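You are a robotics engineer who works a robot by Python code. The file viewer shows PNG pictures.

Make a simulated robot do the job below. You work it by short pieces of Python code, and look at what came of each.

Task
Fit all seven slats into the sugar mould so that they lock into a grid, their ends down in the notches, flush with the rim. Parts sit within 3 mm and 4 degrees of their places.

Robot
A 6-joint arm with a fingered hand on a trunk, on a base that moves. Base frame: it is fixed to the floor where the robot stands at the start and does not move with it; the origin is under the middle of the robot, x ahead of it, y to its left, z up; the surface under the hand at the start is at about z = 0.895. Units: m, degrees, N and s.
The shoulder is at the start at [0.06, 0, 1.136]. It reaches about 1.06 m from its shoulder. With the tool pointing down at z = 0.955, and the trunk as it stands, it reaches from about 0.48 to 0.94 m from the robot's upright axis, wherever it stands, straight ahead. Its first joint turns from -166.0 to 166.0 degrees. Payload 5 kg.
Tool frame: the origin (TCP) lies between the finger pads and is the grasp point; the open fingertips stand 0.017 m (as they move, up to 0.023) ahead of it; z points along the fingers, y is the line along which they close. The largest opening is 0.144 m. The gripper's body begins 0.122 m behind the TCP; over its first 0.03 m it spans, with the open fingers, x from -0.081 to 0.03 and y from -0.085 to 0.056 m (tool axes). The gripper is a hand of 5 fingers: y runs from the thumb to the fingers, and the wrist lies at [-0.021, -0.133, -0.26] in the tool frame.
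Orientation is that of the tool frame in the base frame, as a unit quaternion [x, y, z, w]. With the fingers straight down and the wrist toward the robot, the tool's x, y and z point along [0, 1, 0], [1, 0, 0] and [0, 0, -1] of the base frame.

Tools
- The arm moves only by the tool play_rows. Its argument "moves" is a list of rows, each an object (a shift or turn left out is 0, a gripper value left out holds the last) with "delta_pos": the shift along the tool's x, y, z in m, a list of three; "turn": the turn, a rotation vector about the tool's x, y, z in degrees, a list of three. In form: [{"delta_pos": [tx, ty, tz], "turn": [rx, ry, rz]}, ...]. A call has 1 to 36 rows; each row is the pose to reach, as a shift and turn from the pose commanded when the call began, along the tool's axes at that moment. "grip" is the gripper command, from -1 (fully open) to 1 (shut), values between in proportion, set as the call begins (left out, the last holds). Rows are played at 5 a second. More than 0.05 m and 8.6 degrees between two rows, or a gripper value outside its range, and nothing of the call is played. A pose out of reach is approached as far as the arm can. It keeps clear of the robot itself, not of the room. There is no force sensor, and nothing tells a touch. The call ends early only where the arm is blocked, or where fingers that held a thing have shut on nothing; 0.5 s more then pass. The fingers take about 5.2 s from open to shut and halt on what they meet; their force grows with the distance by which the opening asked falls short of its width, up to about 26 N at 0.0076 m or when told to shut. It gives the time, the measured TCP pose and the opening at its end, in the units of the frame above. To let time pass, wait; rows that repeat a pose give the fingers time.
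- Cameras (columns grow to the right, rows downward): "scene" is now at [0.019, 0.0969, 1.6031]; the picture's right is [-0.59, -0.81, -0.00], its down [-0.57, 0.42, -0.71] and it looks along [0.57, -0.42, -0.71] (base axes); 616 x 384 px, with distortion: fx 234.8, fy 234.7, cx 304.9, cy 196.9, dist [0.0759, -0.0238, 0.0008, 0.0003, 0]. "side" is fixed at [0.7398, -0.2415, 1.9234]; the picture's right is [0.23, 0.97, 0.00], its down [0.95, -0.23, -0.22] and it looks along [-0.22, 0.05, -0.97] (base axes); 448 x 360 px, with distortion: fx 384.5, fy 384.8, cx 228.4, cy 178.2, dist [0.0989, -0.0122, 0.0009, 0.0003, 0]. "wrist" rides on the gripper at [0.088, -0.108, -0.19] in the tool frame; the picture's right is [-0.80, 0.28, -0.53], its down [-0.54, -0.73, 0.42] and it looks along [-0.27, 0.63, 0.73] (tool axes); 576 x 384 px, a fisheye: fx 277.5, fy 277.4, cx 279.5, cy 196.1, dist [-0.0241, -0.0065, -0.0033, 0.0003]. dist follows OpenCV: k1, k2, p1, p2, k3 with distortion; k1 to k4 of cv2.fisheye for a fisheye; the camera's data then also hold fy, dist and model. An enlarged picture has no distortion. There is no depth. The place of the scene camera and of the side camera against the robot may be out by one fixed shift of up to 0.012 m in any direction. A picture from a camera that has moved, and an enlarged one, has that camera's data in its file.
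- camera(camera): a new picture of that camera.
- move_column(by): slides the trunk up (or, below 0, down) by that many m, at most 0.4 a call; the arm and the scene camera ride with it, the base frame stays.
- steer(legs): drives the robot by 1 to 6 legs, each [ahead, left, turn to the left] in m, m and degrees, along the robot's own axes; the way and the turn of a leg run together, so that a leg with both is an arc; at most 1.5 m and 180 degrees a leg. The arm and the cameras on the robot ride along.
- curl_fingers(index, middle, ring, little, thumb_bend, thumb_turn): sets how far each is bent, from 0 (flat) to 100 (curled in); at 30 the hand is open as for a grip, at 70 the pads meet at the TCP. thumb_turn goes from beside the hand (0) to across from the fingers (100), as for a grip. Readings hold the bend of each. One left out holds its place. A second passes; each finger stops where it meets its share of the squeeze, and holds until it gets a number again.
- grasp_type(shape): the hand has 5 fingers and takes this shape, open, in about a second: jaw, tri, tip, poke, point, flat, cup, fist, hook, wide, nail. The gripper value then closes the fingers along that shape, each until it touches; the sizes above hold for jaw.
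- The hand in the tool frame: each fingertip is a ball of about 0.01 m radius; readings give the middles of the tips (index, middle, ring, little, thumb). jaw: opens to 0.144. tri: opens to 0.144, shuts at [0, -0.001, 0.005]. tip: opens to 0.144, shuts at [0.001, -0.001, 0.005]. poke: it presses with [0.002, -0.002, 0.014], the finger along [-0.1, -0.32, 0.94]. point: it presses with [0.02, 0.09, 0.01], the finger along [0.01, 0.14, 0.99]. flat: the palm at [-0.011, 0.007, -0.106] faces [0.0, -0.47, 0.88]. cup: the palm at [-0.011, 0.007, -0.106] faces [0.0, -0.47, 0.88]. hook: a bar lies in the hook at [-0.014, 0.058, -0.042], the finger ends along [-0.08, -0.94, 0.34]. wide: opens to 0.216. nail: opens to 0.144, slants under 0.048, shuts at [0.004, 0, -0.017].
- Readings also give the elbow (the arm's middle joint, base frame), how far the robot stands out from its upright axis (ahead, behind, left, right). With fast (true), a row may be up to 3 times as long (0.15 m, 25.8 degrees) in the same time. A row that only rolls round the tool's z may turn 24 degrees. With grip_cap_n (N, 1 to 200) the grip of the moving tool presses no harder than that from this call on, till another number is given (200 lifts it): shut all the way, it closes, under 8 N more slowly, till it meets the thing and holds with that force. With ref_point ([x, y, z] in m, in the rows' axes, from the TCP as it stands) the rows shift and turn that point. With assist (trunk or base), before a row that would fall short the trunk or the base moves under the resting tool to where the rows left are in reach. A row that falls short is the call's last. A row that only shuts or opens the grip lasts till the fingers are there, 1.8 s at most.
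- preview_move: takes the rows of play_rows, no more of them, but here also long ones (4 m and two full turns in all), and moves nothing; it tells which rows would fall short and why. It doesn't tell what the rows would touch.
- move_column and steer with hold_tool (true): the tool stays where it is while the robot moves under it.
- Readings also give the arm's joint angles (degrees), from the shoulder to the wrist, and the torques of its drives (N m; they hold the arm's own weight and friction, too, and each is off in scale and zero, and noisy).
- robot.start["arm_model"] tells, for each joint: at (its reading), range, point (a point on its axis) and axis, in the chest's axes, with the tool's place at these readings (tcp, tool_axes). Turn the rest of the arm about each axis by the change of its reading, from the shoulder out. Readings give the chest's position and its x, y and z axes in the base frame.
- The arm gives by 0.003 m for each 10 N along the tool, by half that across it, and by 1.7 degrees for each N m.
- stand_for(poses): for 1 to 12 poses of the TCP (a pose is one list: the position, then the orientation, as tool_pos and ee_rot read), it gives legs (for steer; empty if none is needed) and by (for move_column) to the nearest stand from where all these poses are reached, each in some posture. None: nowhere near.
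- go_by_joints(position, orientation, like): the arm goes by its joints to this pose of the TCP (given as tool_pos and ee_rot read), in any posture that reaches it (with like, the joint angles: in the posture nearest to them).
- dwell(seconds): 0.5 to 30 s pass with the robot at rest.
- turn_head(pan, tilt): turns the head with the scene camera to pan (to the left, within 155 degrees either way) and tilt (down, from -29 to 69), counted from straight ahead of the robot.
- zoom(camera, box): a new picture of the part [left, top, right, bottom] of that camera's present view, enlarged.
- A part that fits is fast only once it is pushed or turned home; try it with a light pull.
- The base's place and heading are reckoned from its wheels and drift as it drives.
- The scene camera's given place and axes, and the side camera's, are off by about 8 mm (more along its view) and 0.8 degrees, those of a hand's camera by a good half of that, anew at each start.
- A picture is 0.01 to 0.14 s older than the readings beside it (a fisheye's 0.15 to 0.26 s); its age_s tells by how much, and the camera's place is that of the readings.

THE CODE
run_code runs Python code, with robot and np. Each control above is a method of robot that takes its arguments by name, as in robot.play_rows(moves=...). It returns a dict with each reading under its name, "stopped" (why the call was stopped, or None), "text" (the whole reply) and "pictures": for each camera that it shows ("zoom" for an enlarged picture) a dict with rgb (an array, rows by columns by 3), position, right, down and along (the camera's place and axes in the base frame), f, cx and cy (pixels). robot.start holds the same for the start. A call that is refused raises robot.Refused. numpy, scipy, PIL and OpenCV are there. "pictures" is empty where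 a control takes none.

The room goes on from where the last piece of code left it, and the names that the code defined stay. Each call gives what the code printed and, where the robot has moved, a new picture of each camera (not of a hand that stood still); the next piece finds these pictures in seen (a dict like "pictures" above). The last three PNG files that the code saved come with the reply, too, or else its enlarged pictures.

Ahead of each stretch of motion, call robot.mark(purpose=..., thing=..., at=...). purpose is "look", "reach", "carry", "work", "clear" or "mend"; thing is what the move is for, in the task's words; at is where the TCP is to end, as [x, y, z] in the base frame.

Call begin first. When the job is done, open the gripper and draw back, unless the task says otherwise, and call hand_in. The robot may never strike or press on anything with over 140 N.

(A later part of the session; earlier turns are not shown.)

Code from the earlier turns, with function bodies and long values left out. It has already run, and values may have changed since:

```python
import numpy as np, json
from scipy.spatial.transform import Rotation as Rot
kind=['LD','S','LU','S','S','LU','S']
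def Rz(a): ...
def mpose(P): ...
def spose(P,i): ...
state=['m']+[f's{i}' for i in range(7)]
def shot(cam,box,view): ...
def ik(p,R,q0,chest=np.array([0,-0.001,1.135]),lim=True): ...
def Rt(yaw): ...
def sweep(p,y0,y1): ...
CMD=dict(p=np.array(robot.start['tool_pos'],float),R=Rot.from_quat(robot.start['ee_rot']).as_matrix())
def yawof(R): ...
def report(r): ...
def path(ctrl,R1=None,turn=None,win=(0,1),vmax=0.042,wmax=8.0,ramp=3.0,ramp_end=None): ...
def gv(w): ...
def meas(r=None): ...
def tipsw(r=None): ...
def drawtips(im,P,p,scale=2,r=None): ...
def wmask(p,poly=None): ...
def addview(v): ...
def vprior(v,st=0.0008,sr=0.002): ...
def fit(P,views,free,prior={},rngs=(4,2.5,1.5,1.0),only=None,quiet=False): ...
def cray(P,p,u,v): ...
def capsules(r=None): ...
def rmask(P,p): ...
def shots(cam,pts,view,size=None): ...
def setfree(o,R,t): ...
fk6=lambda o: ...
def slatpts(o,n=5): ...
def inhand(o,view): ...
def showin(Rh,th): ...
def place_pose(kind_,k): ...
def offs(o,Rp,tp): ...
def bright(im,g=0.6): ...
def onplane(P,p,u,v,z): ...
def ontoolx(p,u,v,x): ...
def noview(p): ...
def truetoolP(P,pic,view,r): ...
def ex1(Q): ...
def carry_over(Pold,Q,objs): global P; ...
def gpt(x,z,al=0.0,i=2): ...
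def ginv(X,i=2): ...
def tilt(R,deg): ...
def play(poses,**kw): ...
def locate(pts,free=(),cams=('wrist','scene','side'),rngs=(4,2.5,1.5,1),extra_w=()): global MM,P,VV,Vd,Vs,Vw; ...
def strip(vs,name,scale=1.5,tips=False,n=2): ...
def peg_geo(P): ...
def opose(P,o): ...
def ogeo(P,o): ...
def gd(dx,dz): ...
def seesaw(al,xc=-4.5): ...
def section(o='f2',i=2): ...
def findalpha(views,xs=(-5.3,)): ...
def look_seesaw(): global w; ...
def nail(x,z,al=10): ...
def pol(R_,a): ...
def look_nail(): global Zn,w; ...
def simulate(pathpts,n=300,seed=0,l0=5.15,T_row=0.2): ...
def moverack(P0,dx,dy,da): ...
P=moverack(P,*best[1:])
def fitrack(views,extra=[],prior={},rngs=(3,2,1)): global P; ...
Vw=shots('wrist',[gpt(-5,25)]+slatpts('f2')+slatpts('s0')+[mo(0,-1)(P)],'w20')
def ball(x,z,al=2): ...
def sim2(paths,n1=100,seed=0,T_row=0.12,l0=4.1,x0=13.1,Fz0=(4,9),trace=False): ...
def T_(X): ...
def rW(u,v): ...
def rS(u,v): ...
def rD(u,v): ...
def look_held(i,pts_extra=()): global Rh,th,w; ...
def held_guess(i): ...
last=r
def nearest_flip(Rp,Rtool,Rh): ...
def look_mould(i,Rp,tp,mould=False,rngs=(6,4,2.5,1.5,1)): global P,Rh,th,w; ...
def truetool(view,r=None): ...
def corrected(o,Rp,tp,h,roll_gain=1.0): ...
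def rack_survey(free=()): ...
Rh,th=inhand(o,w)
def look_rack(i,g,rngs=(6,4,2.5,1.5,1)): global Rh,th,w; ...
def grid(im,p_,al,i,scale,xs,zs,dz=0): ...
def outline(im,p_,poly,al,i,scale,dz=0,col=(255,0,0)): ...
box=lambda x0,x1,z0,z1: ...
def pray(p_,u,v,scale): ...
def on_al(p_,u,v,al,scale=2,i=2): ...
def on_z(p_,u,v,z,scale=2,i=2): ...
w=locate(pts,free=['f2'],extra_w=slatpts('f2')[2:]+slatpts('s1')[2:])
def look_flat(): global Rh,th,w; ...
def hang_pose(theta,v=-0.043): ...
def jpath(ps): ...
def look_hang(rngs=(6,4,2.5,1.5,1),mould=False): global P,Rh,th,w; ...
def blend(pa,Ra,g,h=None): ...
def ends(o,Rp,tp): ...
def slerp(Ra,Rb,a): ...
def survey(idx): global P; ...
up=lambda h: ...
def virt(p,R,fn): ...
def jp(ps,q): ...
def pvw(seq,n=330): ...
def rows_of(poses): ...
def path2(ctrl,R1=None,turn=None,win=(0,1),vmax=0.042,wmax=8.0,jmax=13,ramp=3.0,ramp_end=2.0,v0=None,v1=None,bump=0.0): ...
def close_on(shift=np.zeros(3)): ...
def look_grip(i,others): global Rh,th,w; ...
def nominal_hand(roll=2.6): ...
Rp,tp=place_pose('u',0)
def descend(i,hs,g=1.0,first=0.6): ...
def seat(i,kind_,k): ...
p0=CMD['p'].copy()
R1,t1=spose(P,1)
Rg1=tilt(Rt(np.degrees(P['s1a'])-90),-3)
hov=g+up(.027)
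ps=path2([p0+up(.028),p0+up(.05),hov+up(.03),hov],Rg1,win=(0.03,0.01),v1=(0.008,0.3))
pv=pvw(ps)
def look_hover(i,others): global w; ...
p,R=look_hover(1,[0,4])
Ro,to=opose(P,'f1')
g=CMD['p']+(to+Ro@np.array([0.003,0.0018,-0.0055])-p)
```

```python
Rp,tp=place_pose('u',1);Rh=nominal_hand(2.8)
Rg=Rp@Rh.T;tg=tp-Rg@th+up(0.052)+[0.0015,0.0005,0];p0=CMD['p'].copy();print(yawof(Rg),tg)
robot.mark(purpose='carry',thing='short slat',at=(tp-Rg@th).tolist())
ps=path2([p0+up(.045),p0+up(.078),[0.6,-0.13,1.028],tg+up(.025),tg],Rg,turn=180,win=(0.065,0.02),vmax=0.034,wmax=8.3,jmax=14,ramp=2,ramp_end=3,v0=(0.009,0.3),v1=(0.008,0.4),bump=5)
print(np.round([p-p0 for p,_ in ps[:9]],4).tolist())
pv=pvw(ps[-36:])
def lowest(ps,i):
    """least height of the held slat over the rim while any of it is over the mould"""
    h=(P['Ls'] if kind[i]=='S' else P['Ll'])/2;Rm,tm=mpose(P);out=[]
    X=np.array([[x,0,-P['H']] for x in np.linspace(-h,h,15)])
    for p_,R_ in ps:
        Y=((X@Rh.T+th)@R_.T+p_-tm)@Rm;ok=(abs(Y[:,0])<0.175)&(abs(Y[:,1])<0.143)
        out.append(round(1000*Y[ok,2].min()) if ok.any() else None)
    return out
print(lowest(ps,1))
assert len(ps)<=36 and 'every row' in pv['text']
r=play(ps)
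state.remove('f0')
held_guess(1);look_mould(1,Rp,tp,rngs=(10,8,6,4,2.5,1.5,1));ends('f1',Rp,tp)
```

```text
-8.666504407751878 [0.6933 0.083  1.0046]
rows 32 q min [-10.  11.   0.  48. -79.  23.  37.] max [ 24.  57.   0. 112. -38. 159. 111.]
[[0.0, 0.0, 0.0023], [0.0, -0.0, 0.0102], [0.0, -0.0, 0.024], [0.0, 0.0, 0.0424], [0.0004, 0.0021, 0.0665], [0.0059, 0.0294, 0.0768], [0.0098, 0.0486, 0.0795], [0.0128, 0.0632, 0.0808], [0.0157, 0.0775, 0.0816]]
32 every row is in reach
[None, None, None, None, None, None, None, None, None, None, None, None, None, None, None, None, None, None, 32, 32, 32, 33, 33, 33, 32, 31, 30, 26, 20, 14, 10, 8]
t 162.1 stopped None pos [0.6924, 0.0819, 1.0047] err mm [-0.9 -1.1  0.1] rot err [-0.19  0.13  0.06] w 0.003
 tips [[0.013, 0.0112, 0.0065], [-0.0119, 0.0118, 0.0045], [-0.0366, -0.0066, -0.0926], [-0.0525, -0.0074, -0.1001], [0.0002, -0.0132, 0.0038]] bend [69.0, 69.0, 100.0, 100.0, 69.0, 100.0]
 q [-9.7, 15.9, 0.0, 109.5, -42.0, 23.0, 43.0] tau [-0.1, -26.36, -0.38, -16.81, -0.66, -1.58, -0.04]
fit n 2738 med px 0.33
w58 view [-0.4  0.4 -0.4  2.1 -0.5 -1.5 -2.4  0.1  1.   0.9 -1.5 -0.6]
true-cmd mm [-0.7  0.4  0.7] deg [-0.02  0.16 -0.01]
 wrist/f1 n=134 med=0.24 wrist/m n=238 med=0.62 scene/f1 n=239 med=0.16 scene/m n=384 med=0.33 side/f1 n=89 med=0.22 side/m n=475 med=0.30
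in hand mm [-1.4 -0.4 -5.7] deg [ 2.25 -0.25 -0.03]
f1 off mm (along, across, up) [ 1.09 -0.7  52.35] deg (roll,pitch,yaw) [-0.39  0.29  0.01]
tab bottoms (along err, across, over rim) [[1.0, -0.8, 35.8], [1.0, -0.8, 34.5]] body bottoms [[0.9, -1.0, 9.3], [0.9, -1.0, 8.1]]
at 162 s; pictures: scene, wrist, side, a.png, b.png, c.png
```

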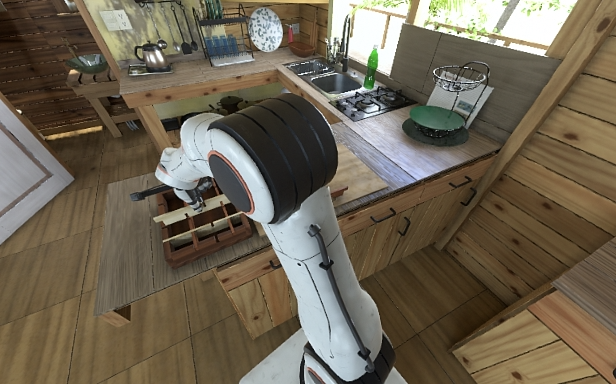

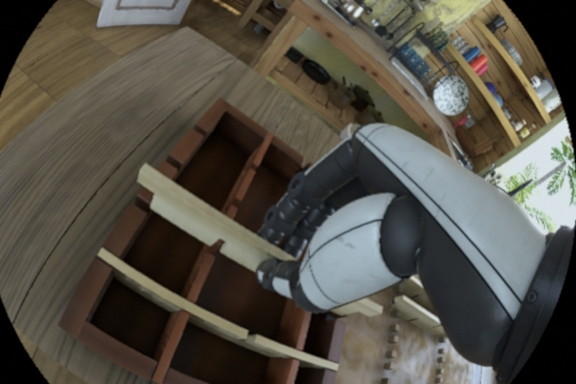

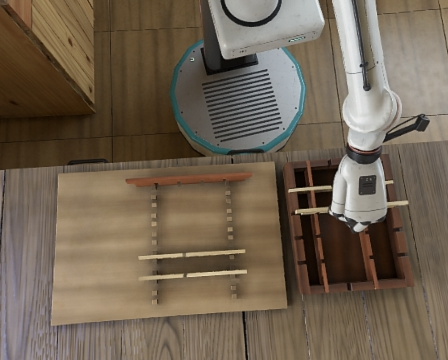

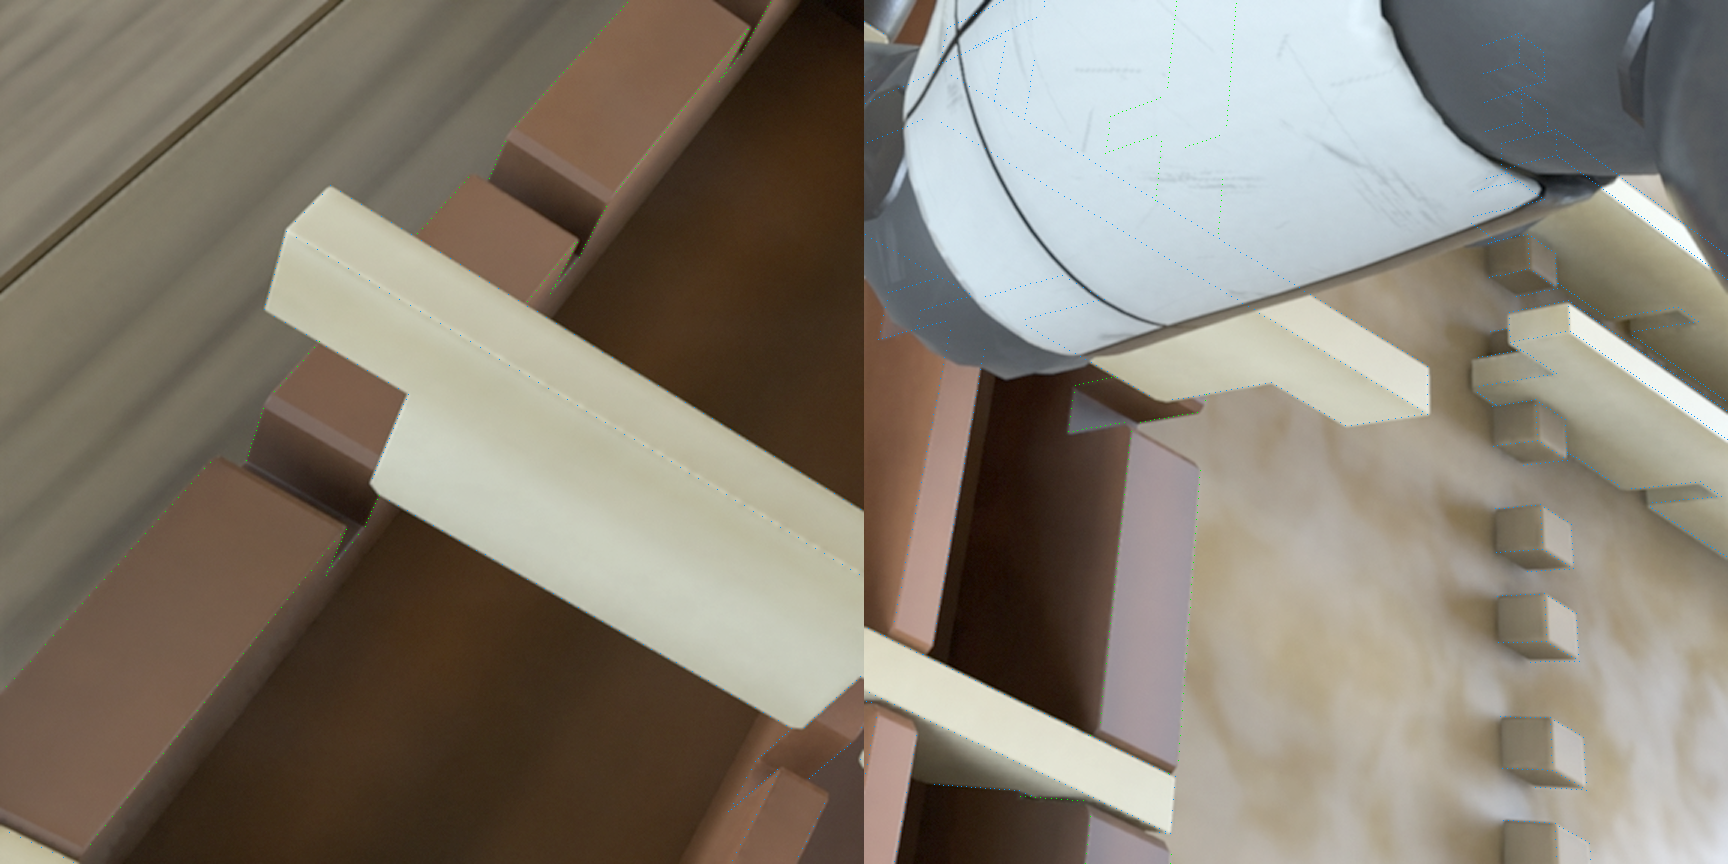

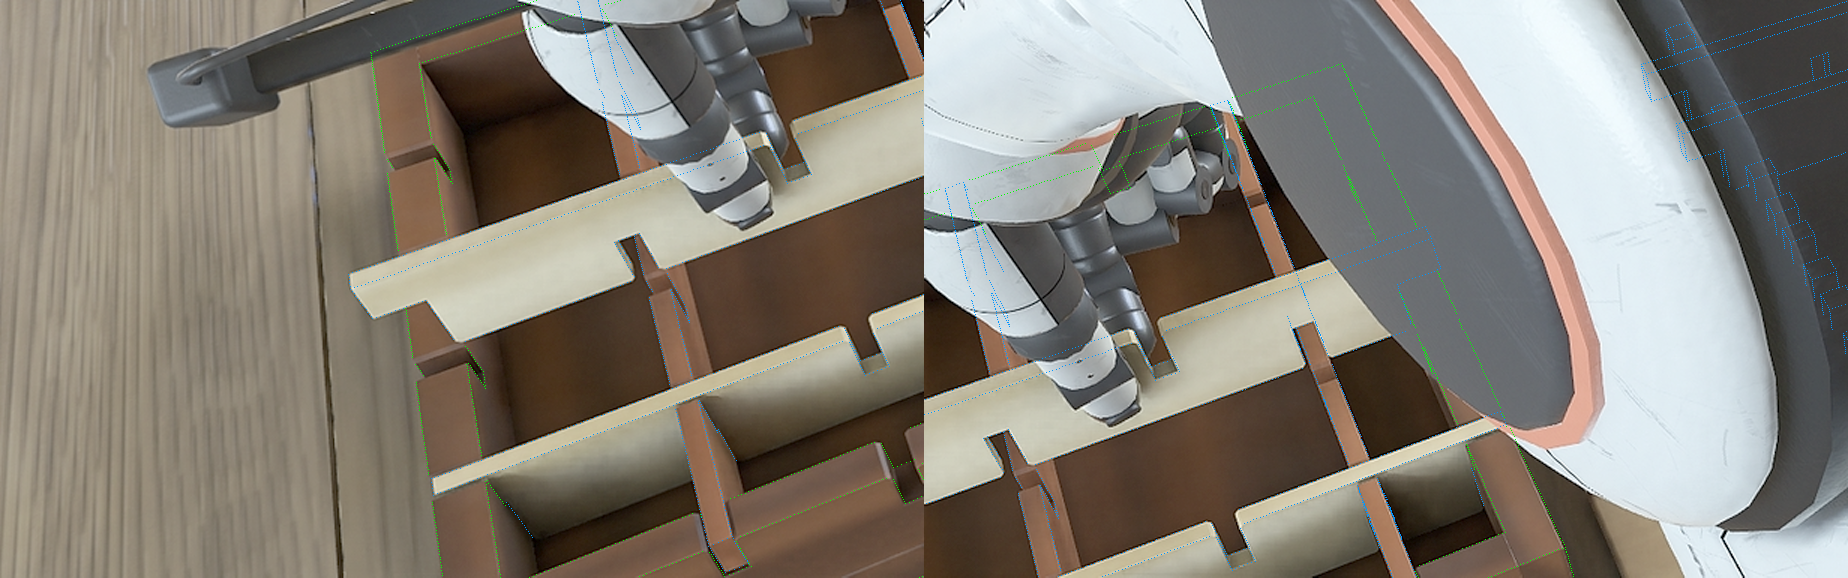

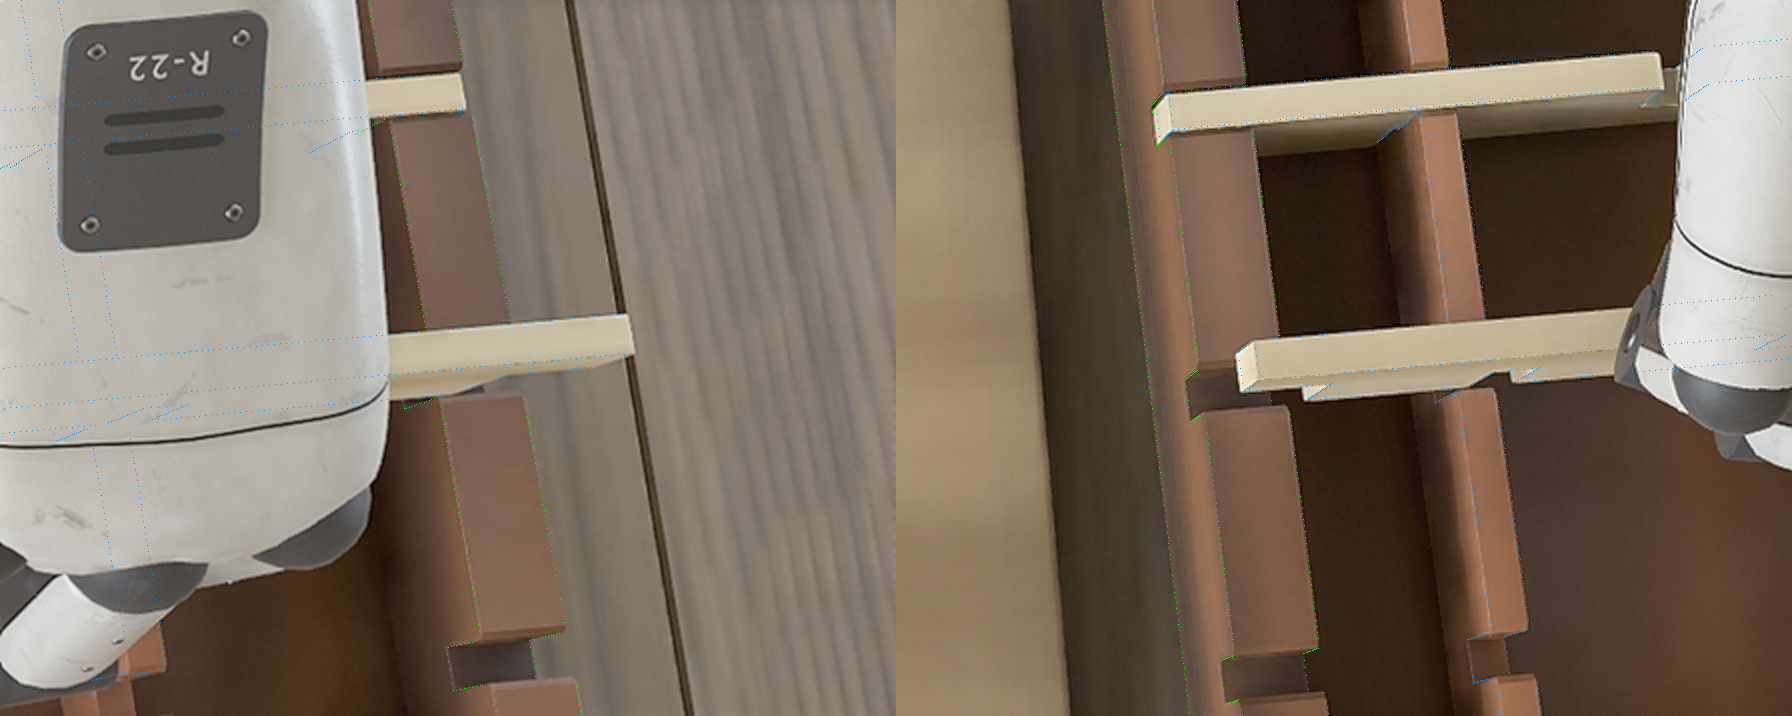

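```python
def err_ends(o):
    R,t=opose(P,o);h=(P['Ls'] if kind[int(o[1])]=='S' else P['Ll'])/2
    return np.array([((R@np.array([s*h,0,-P['th']])+t-tp)@Rp-[s*h,0,-P['th']])*1000 for s in(-1,1)])
def insert(i):
    h0=err_ends(f'f{i}')[:,2].mean()
    r=descend(i,(h0-1.5,h0*0.5+22.7,46.5,44,40,35,30,26.5,25,24.6))
    held_guess(i);look_mould(i,Rp,tp);ends(f'f{i}',Rp,tp);E=err_ends(f'f{i}')
    if r['stopped'] or np.abs(E[:,:2]).max()>1.8 or np.abs(E[:,2]-24.6).max()>2.5: print('HOLD',E);return False
    r=descend(i,(23.3,21.5,19,16.5,13.5,9.5,5.5,2.2,0.4,0),g=0.9,first=1)
    held_guess(i);look_mould(i,Rp,tp);ends(f'f{i}',Rp,tp);return True
insert(1)
```

```text
t 164.2 stopped None pos [0.6912, 0.0814, 0.9775] err mm [-1.2 -0.7  0.7] rot err [-0.17  0.25 -0.08] w 0.003
 tips [[0.013, 0.0112, 0.0065], [-0.0119, 0.0118, 0.0045], [-0.0366, -0.0066, -0.0926], [-0.0525, -0.0074, -0.1001], [0.0002, -0.0132, 0.0038]] bend [69.0, 69.0, 100.0, 100.0, 69.0, 100.0]
 q [-9.5, 18.2, 0.0, 110.5, -45.5, 20.1, 48.4] tau [-0.13, -26.23, -0.21, -16.63, -0.75, -1.57, 0.04]
fit n 2712 med px 0.33
w59 view [-0.2 -0.7 -0.9  0.2 -2.6 -0.2 -2.2 -0.1  1.2  0.9 -1.4 -0.6]
true-cmd mm [-1.3 -0.3  2.4] deg [-0.17  0.28 -0.03]
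 wrist/f1 n=129 med=0.23 wrist/m n=210 med=0.62 scene/f1 n=238 med=0.20 scene/m n=388 med=0.30 side/f1 n=92 med=0.14 side/m n=501 med=0.30
in hand mm [-1.2 -0.3 -5.4] deg [ 2.27 -0.03  0.12]
f1 off mm (along, across, up) [-0.59  0.35 26.14] deg (roll,pitch,yaw) [ 0.1  -0.05 -0.17]
tab bottoms (along err, across, over rim) [[-0.6, 0.8, 8.8], [-0.6, -0.0, 9.0]] body bottoms [[-0.6, 0.8, -17.6], [-0.6, 0.1, -17.4]]
t 166.6 stopped None pos [0.6918, 0.0811, 0.951] err mm [-1.  -1.5  0.3] rot err [-0.12  0.17 -0.23] w 0.0028
 tips [[0.0123, 0.0115, 0.0055], [-0.0119, 0.0118, 0.0045], [-0.0366, -0.0066, -0.0926], [-0.0525, -0.0074, -0.1001], [0.0002, -0.0132, 0.0038]] bend [68.0, 69.0, 100.0, 100.0, 69.0, 100.0]
 q [-9.4, 20.6, 0.0, 111.5, -53.1, 17.2, 57.9] tau [-0.38, -25.6, 0.01, -14.62, -0.75, -0.86, -0.04]
fit n 2012 med px 0.32
w60 view [ 0.4 -0.8  0.1  2.  -4.7  2.6 -1.5  0.5  0.8  0.2 -0.6 -0.7]
true-cmd mm [-0.8 -0.8  1.7] deg [-0.22  0.22 -0.19]
 wrist/f1 n=81 med=0.13 wrist/m n=220 med=0.42 scene/f1 n=105 med=0.19 scene/m n=186 med=0.37 side/f1 n=63 med=0.14 side/m n=503 med=0.28
in hand mm [-1.3 -0.8 -6.2] deg [ 2.21  0.02 -0.06]
f1 off mm (along, across, up) [-0.59 -0.01  0.05] deg (roll,pitch,yaw) [-0.1  -0.02  0.  ]
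tab bottoms (along err, across, over rim) [[-0.6, -0.0, -17.2], [-0.6, -0.0, -17.1]] body bottoms [[-0.6, -0.1, -43.7], [-0.6, -0.1, -43.6]]
at 167 s; pictures: scene, wrist, side, a.png, b.png, c.png
```

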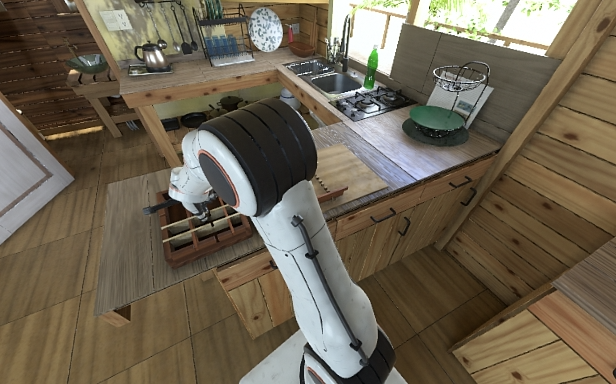

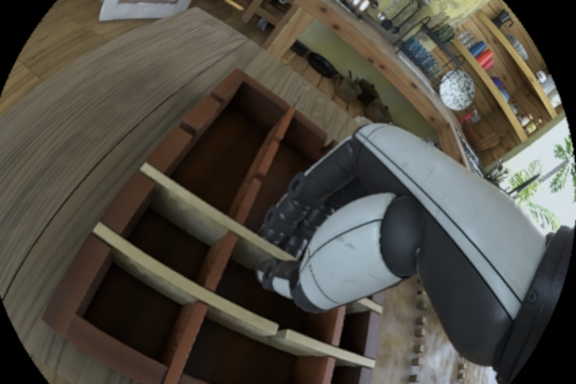

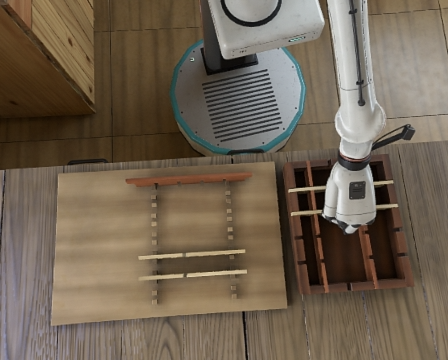

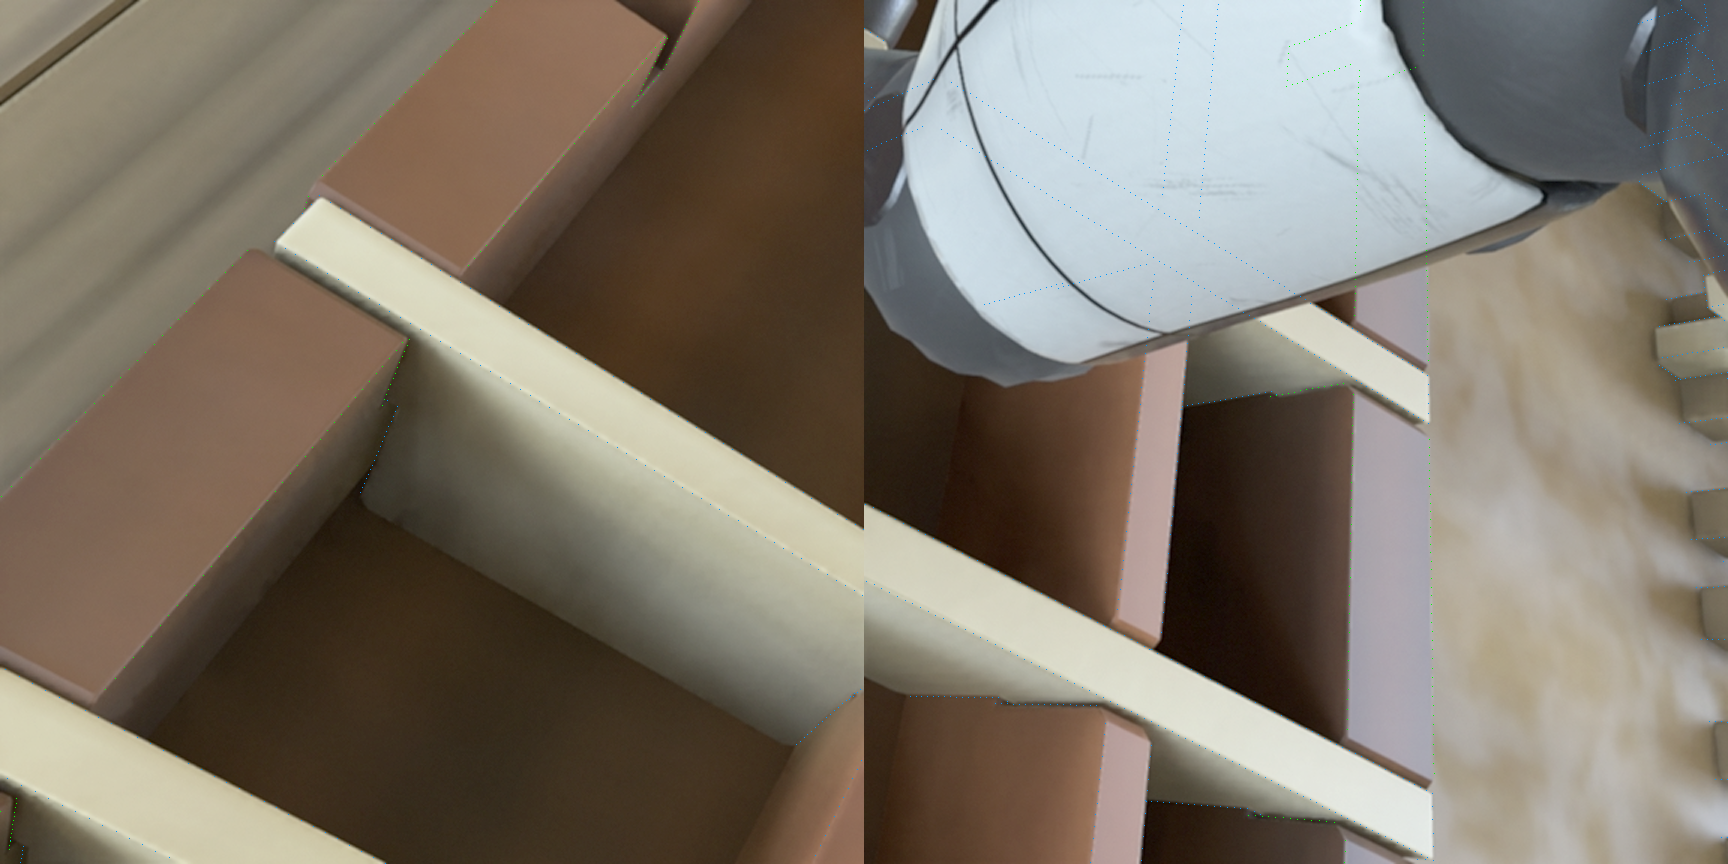

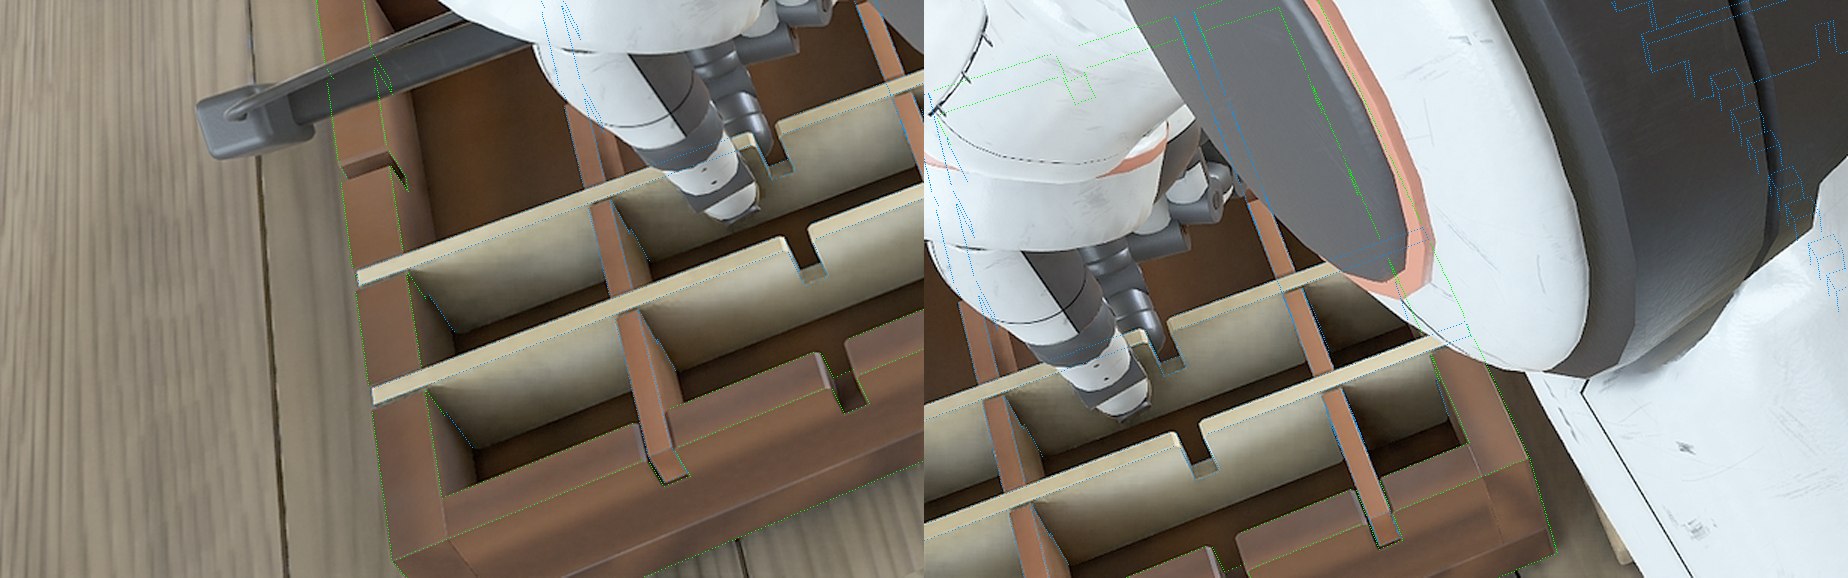

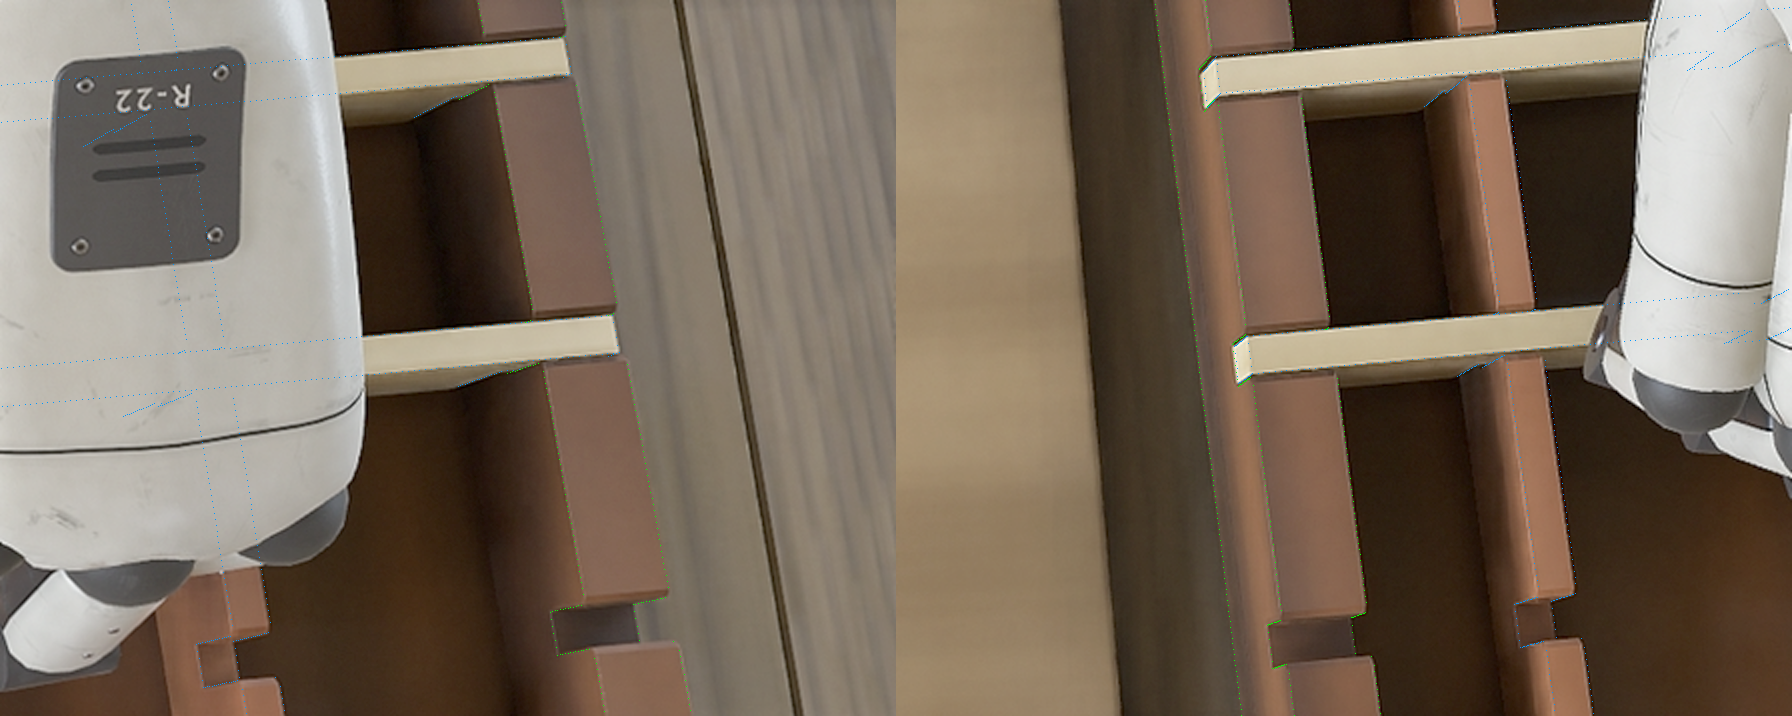

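```python
state.append('f0');R0s,t0s=spose(P,0);setfree('f0',R0s@Rot.from_rotvec([-0.12,0,0]).as_matrix(),t0s+R0s[:,1]*0.004)
vd,vs=survey([0,3,4]);strip(vd[:2],'b.png',2);section('f0',0)
def fetch(i,others,tc=np.array([-0.001,-0.0008,0.0017]),along=0.0027,depth=0.007,bump=5):
    p0=CMD['p'].copy()
    robot.mark(purpose='clear',thing='short slat in the mould',at=(p0+up(.04)).tolist())
    Ro,to=opose(P,f'f{i}');Rg=tilt(Rt(np.degrees(P[f'f{i}a'])-90),-2.7)
    c=to+Ro@np.array([along,0,-0.011]);g=np.r_[c[:2],to[2]-depth]-tc+Rg[:,1]*0.0005
    ps=path2([p0+up(.03),p0+up(.058),g+up(.07),g+up(.035),g],Rg,win=(0.03,0.04),v1=(0.005,0.22),bump=bump)
    pv=pvw(ps);assert 'every row' in pv['text']
    r=play([(p0,CMD['R'])],grip=gv(0.016));assert r['grip_width']>0.011
    robot.mark(purpose='reach',thing='short slat' if kind[i]=='S' else 'long slat, slots down',at=g.tolist())
    r=play(ps);assert not r['stopped']
    r=close_on()
    look_grip(i,others)
fetch(3,[4,0])
```

```text
fit n 2885 med px 0.31
f0 off mm (along, across, up) [-0.01  4.57 -0.02] deg (roll,pitch,yaw) [-8.03 -0.01 -0.01]
f3 off mm (along, across, up) [ 0.8  -0.94  0.06] deg (roll,pitch,yaw) [-1.04 -0.03  0.04]
f4 off mm (along, across, up) [-0.07 -0.02  0.07] deg (roll,pitch,yaw) [ 0.27 -0.    0.02]
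-0.098 [[-2.4, -0.2], [5.5, 1.0], [-0.6, 44.2], [-8.5, 43.1]]
0.098 [[-2.4, -0.1], [5.5, 1.0], [-0.6, 44.2], [-8.5, 43.1]]
rows 22 q min [-10.  17.   0.  77. -54.  17. -51.] max [ 30.  42.   0. 111.  24.  34.  59.]
22 every row is in reach
t 168.1 stopped None pos [0.6909, 0.0819, 0.9507] err mm [-1.9 -0.7  0. ] rot err [-0.12  0.34 -0.07] w 0.0141
 tips [[0.0131, 0.0181, 0.0056], [-0.0125, 0.0182, 0.0056], [-0.0361, -0.0086, -0.0808], [-0.0518, -0.0102, -0.0901], [-0.0008, -0.0189, 0.0042]] bend [65.0, 65.0, 96.0, 97.0, 66.0, 100.0]
 q [-9.4, 20.7, 0.0, 111.5, -53.3, 17.2, 57.9] tau [-0.88, -26.8, -0.89, -16.15, -0.78, -1.19, -0.14]
t 173.3 stopped None pos [0.7589, -0.322, 0.9424] err mm [-0.  -1.3  0.6] rot err [-0.09 -0.06  0.06] w 0.0141
 tips [[0.0131, 0.0181, 0.0056], [-0.0125, 0.0182, 0.0056], [-0.0361, -0.0088, -0.0787], [-0.0525, -0.0124, -0.0885], [-0.0008, -0.0189, 0.0042]] bend [65.0, 65.0, 95.0, 96.0, 66.0, 100.0]
 q [29.8, 41.3, 0.0, 79.7, 24.6, 27.9, -51.8] tau [-0.07, -35.35, -0.72, -17.99, 0.52, -1.2, -0.05]
t 175.2 stopped None pos [0.7595, -0.3205, 0.9429] err mm [0.6 0.2 1.1] rot err [-0.09 -0.06  0.06] w 0.0016
 tips [[0.0134, 0.0108, 0.0072], [-0.0116, 0.0128, 0.0062], [-0.035, -0.0079, -0.0922], [-0.0529, -0.0077, -0.1006], [0.0002, -0.0143, 0.003]] bend [68.0, 69.0, 100.0, 100.0, 69.0, 100.0]
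 q [29.7, 41.4, 0.0, 79.7, 24.4, 27.9, -51.5] tau [-0.9, -35.3, -0.15, -18.23, 0.65, -1.23, -0.14]
fit n 2102 med px 0.36
w62 view [ 1.3 -1.6  0.   2.6  4.2  1.4  0.2  0.2 -2.   0.3 -0.2 -0.8]
true-cmd mm [ 0.1 -0.7  1.5] deg [0.12 0.39 0.1 ]
in hand mm [-2.1 -0.4 -7.2] deg [ 3.68  0.03 -0.07]
f3 off mm (along, across, up) [ 1.72 -1.98 -0.  ] deg (roll,pitch,yaw) [ 1.38 -0.08  0.22]
tips in slat [[15.5, -12.1, -13.6], [-9.5, -14.0, -12.5], [2.3, 13.2, -11.0]]
at 175 s; pictures: scene, wrist, side, b.png, a.png
```

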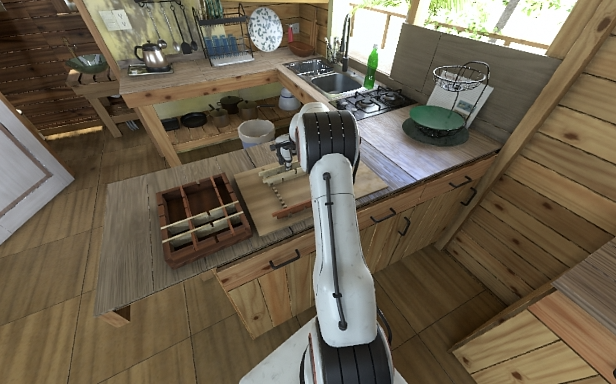

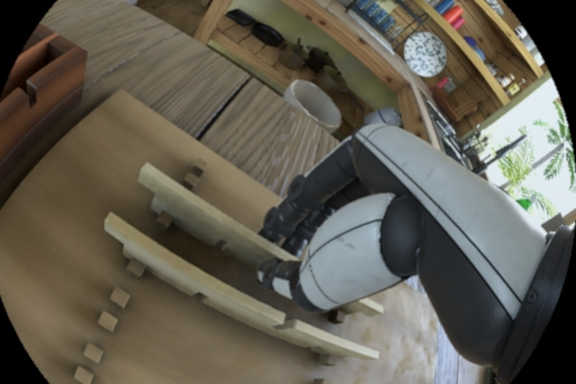

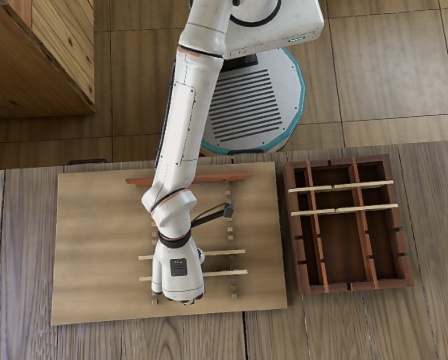

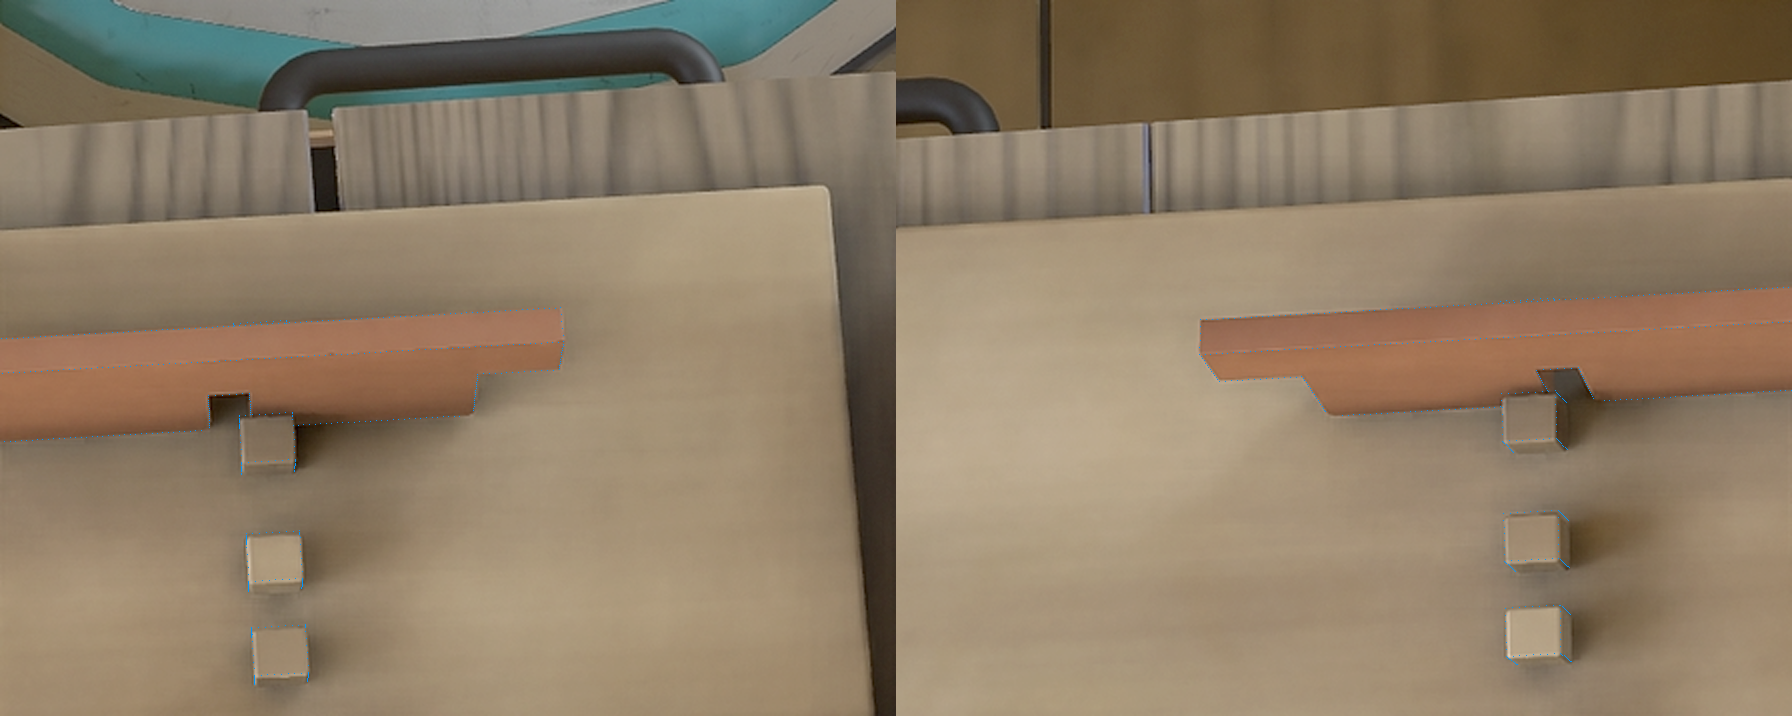

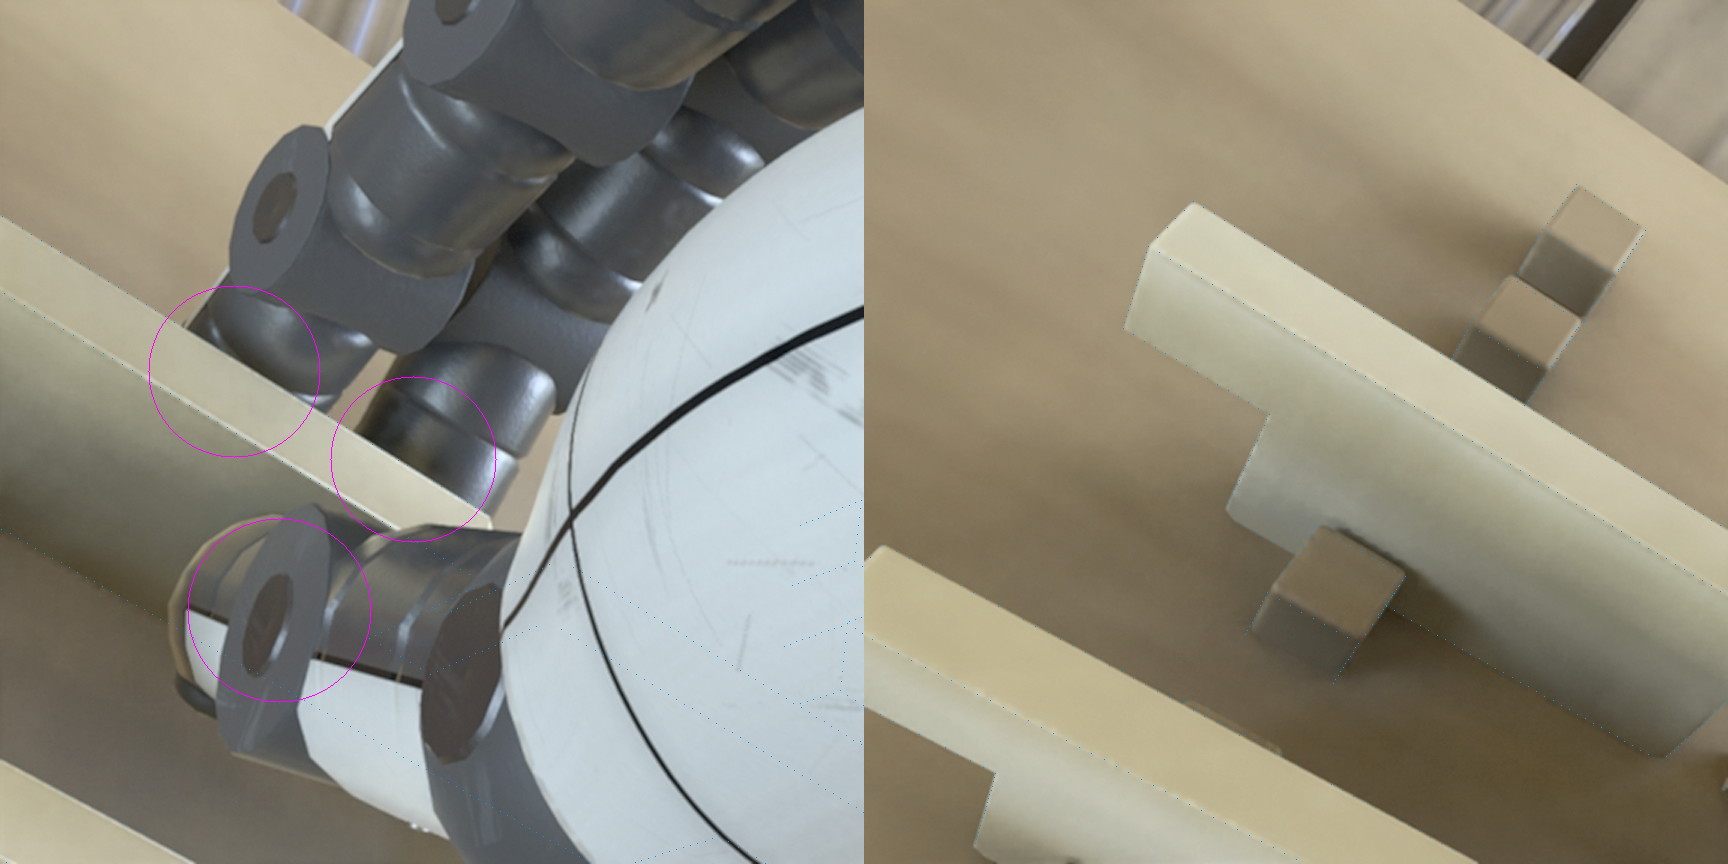

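```python
def carry_short(i,k,dx=0.0):
    global Rp,tp,Rh
    Rp,tp=place_pose('u',k);Rh=nominal_hand(2.6)
    Rg=Rp@Rh.T;tg=tp-Rg@th+up(0.052)+[0.001,0.0003,0];p0=CMD['p'].copy()
    robot.mark(purpose='carry',thing='short slat',at=(tp-Rg@th).tolist())
    ps=path2([p0+[dx,0,.02],p0+[dx,0,.045],p0+[dx,0,.082],tg+up(.025),tg],Rg,win=(0.05,0.02),vmax=0.034,wmax=8.3,jmax=12,ramp=2,ramp_end=3,v0=(0.008,0.3),v1=(0.008,0.35),bump=4)
    pv=pvw(ps);lw=lowest(ps,i);print(lw)
    assert 'every row' in pv['text'] and min(x for x in lw[:-4] if x is not None)>18
    r=play(ps)
    held_guess(i);look_mould(i,Rp,tp,rngs=(10,8,6,4,2.5,1.5,1));ends(f'f{i}',Rp,tp)
carry_short(3,2,-0.001)
```

```text
rows 21 q min [ -8.  23.   0.  77. -35.  26. -51.] max [30. 42.  0. 97. 24. 35. 33.]
21 every row is in reach
[None, None, None, None, None, None, None, None, 29, 30, 31, 31, 31, 30, 29, 26, 23, 18, 13, 10, 8]
t 180.7 stopped None pos [0.7521, 0.0746, 1.0036] err mm [-0.1  0.2  0.2] rot err [ 0.11 -0.09 -0.09] w 0.0022
 tips [[0.0118, 0.0099, 0.0065], [-0.0116, 0.0128, 0.0062], [-0.0366, -0.0055, -0.0933], [-0.0529, -0.0077, -0.1006], [0.0002, -0.0143, 0.003]] bend [69.0, 69.0, 100.0, 100.0, 69.0, 100.0]
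 q [-7.8, 24.0, 0.0, 98.1, -35.2, 25.2, 33.5] tau [-0.1, -29.77, -0.23, -17.24, -0.75, -1.82, -0.09]
fit n 2703 med px 0.35
w63 view [ 1.6 -1.  -0.4  1.1  0.1  0.1 -1.4  1.1  0.5 -0.6 -0.7 -0.7]
true-cmd mm [-0.6  0.5  1.9] deg [ 0.09 -0.1  -0.02]
 wrist/f3 n=151 med=0.15 wrist/m n=231 med=0.51 scene/f3 n=127 med=0.10 scene/m n=331 med=0.35 side/f3 n=91 med=0.41 side/m n=455 med=0.29
in hand mm [-2.8 -0.5 -7.2] deg [ 3.09  1.55 -2.22]
f3 off mm (along, across, up) [ 0.15 -0.16 53.94] deg (roll,pitch,yaw) [ 0.4  -1.6   2.24]
tab bottoms (along err, across, over rim) [[0.8, -5.1, 33.0], [0.5, 5.1, 40.4]] body bottoms [[1.5, -4.2, 7.1], [1.2, 4.6, 13.5]]
at 181 s; pictures: scene, wrist, side, a.png, b.png, c.png
```

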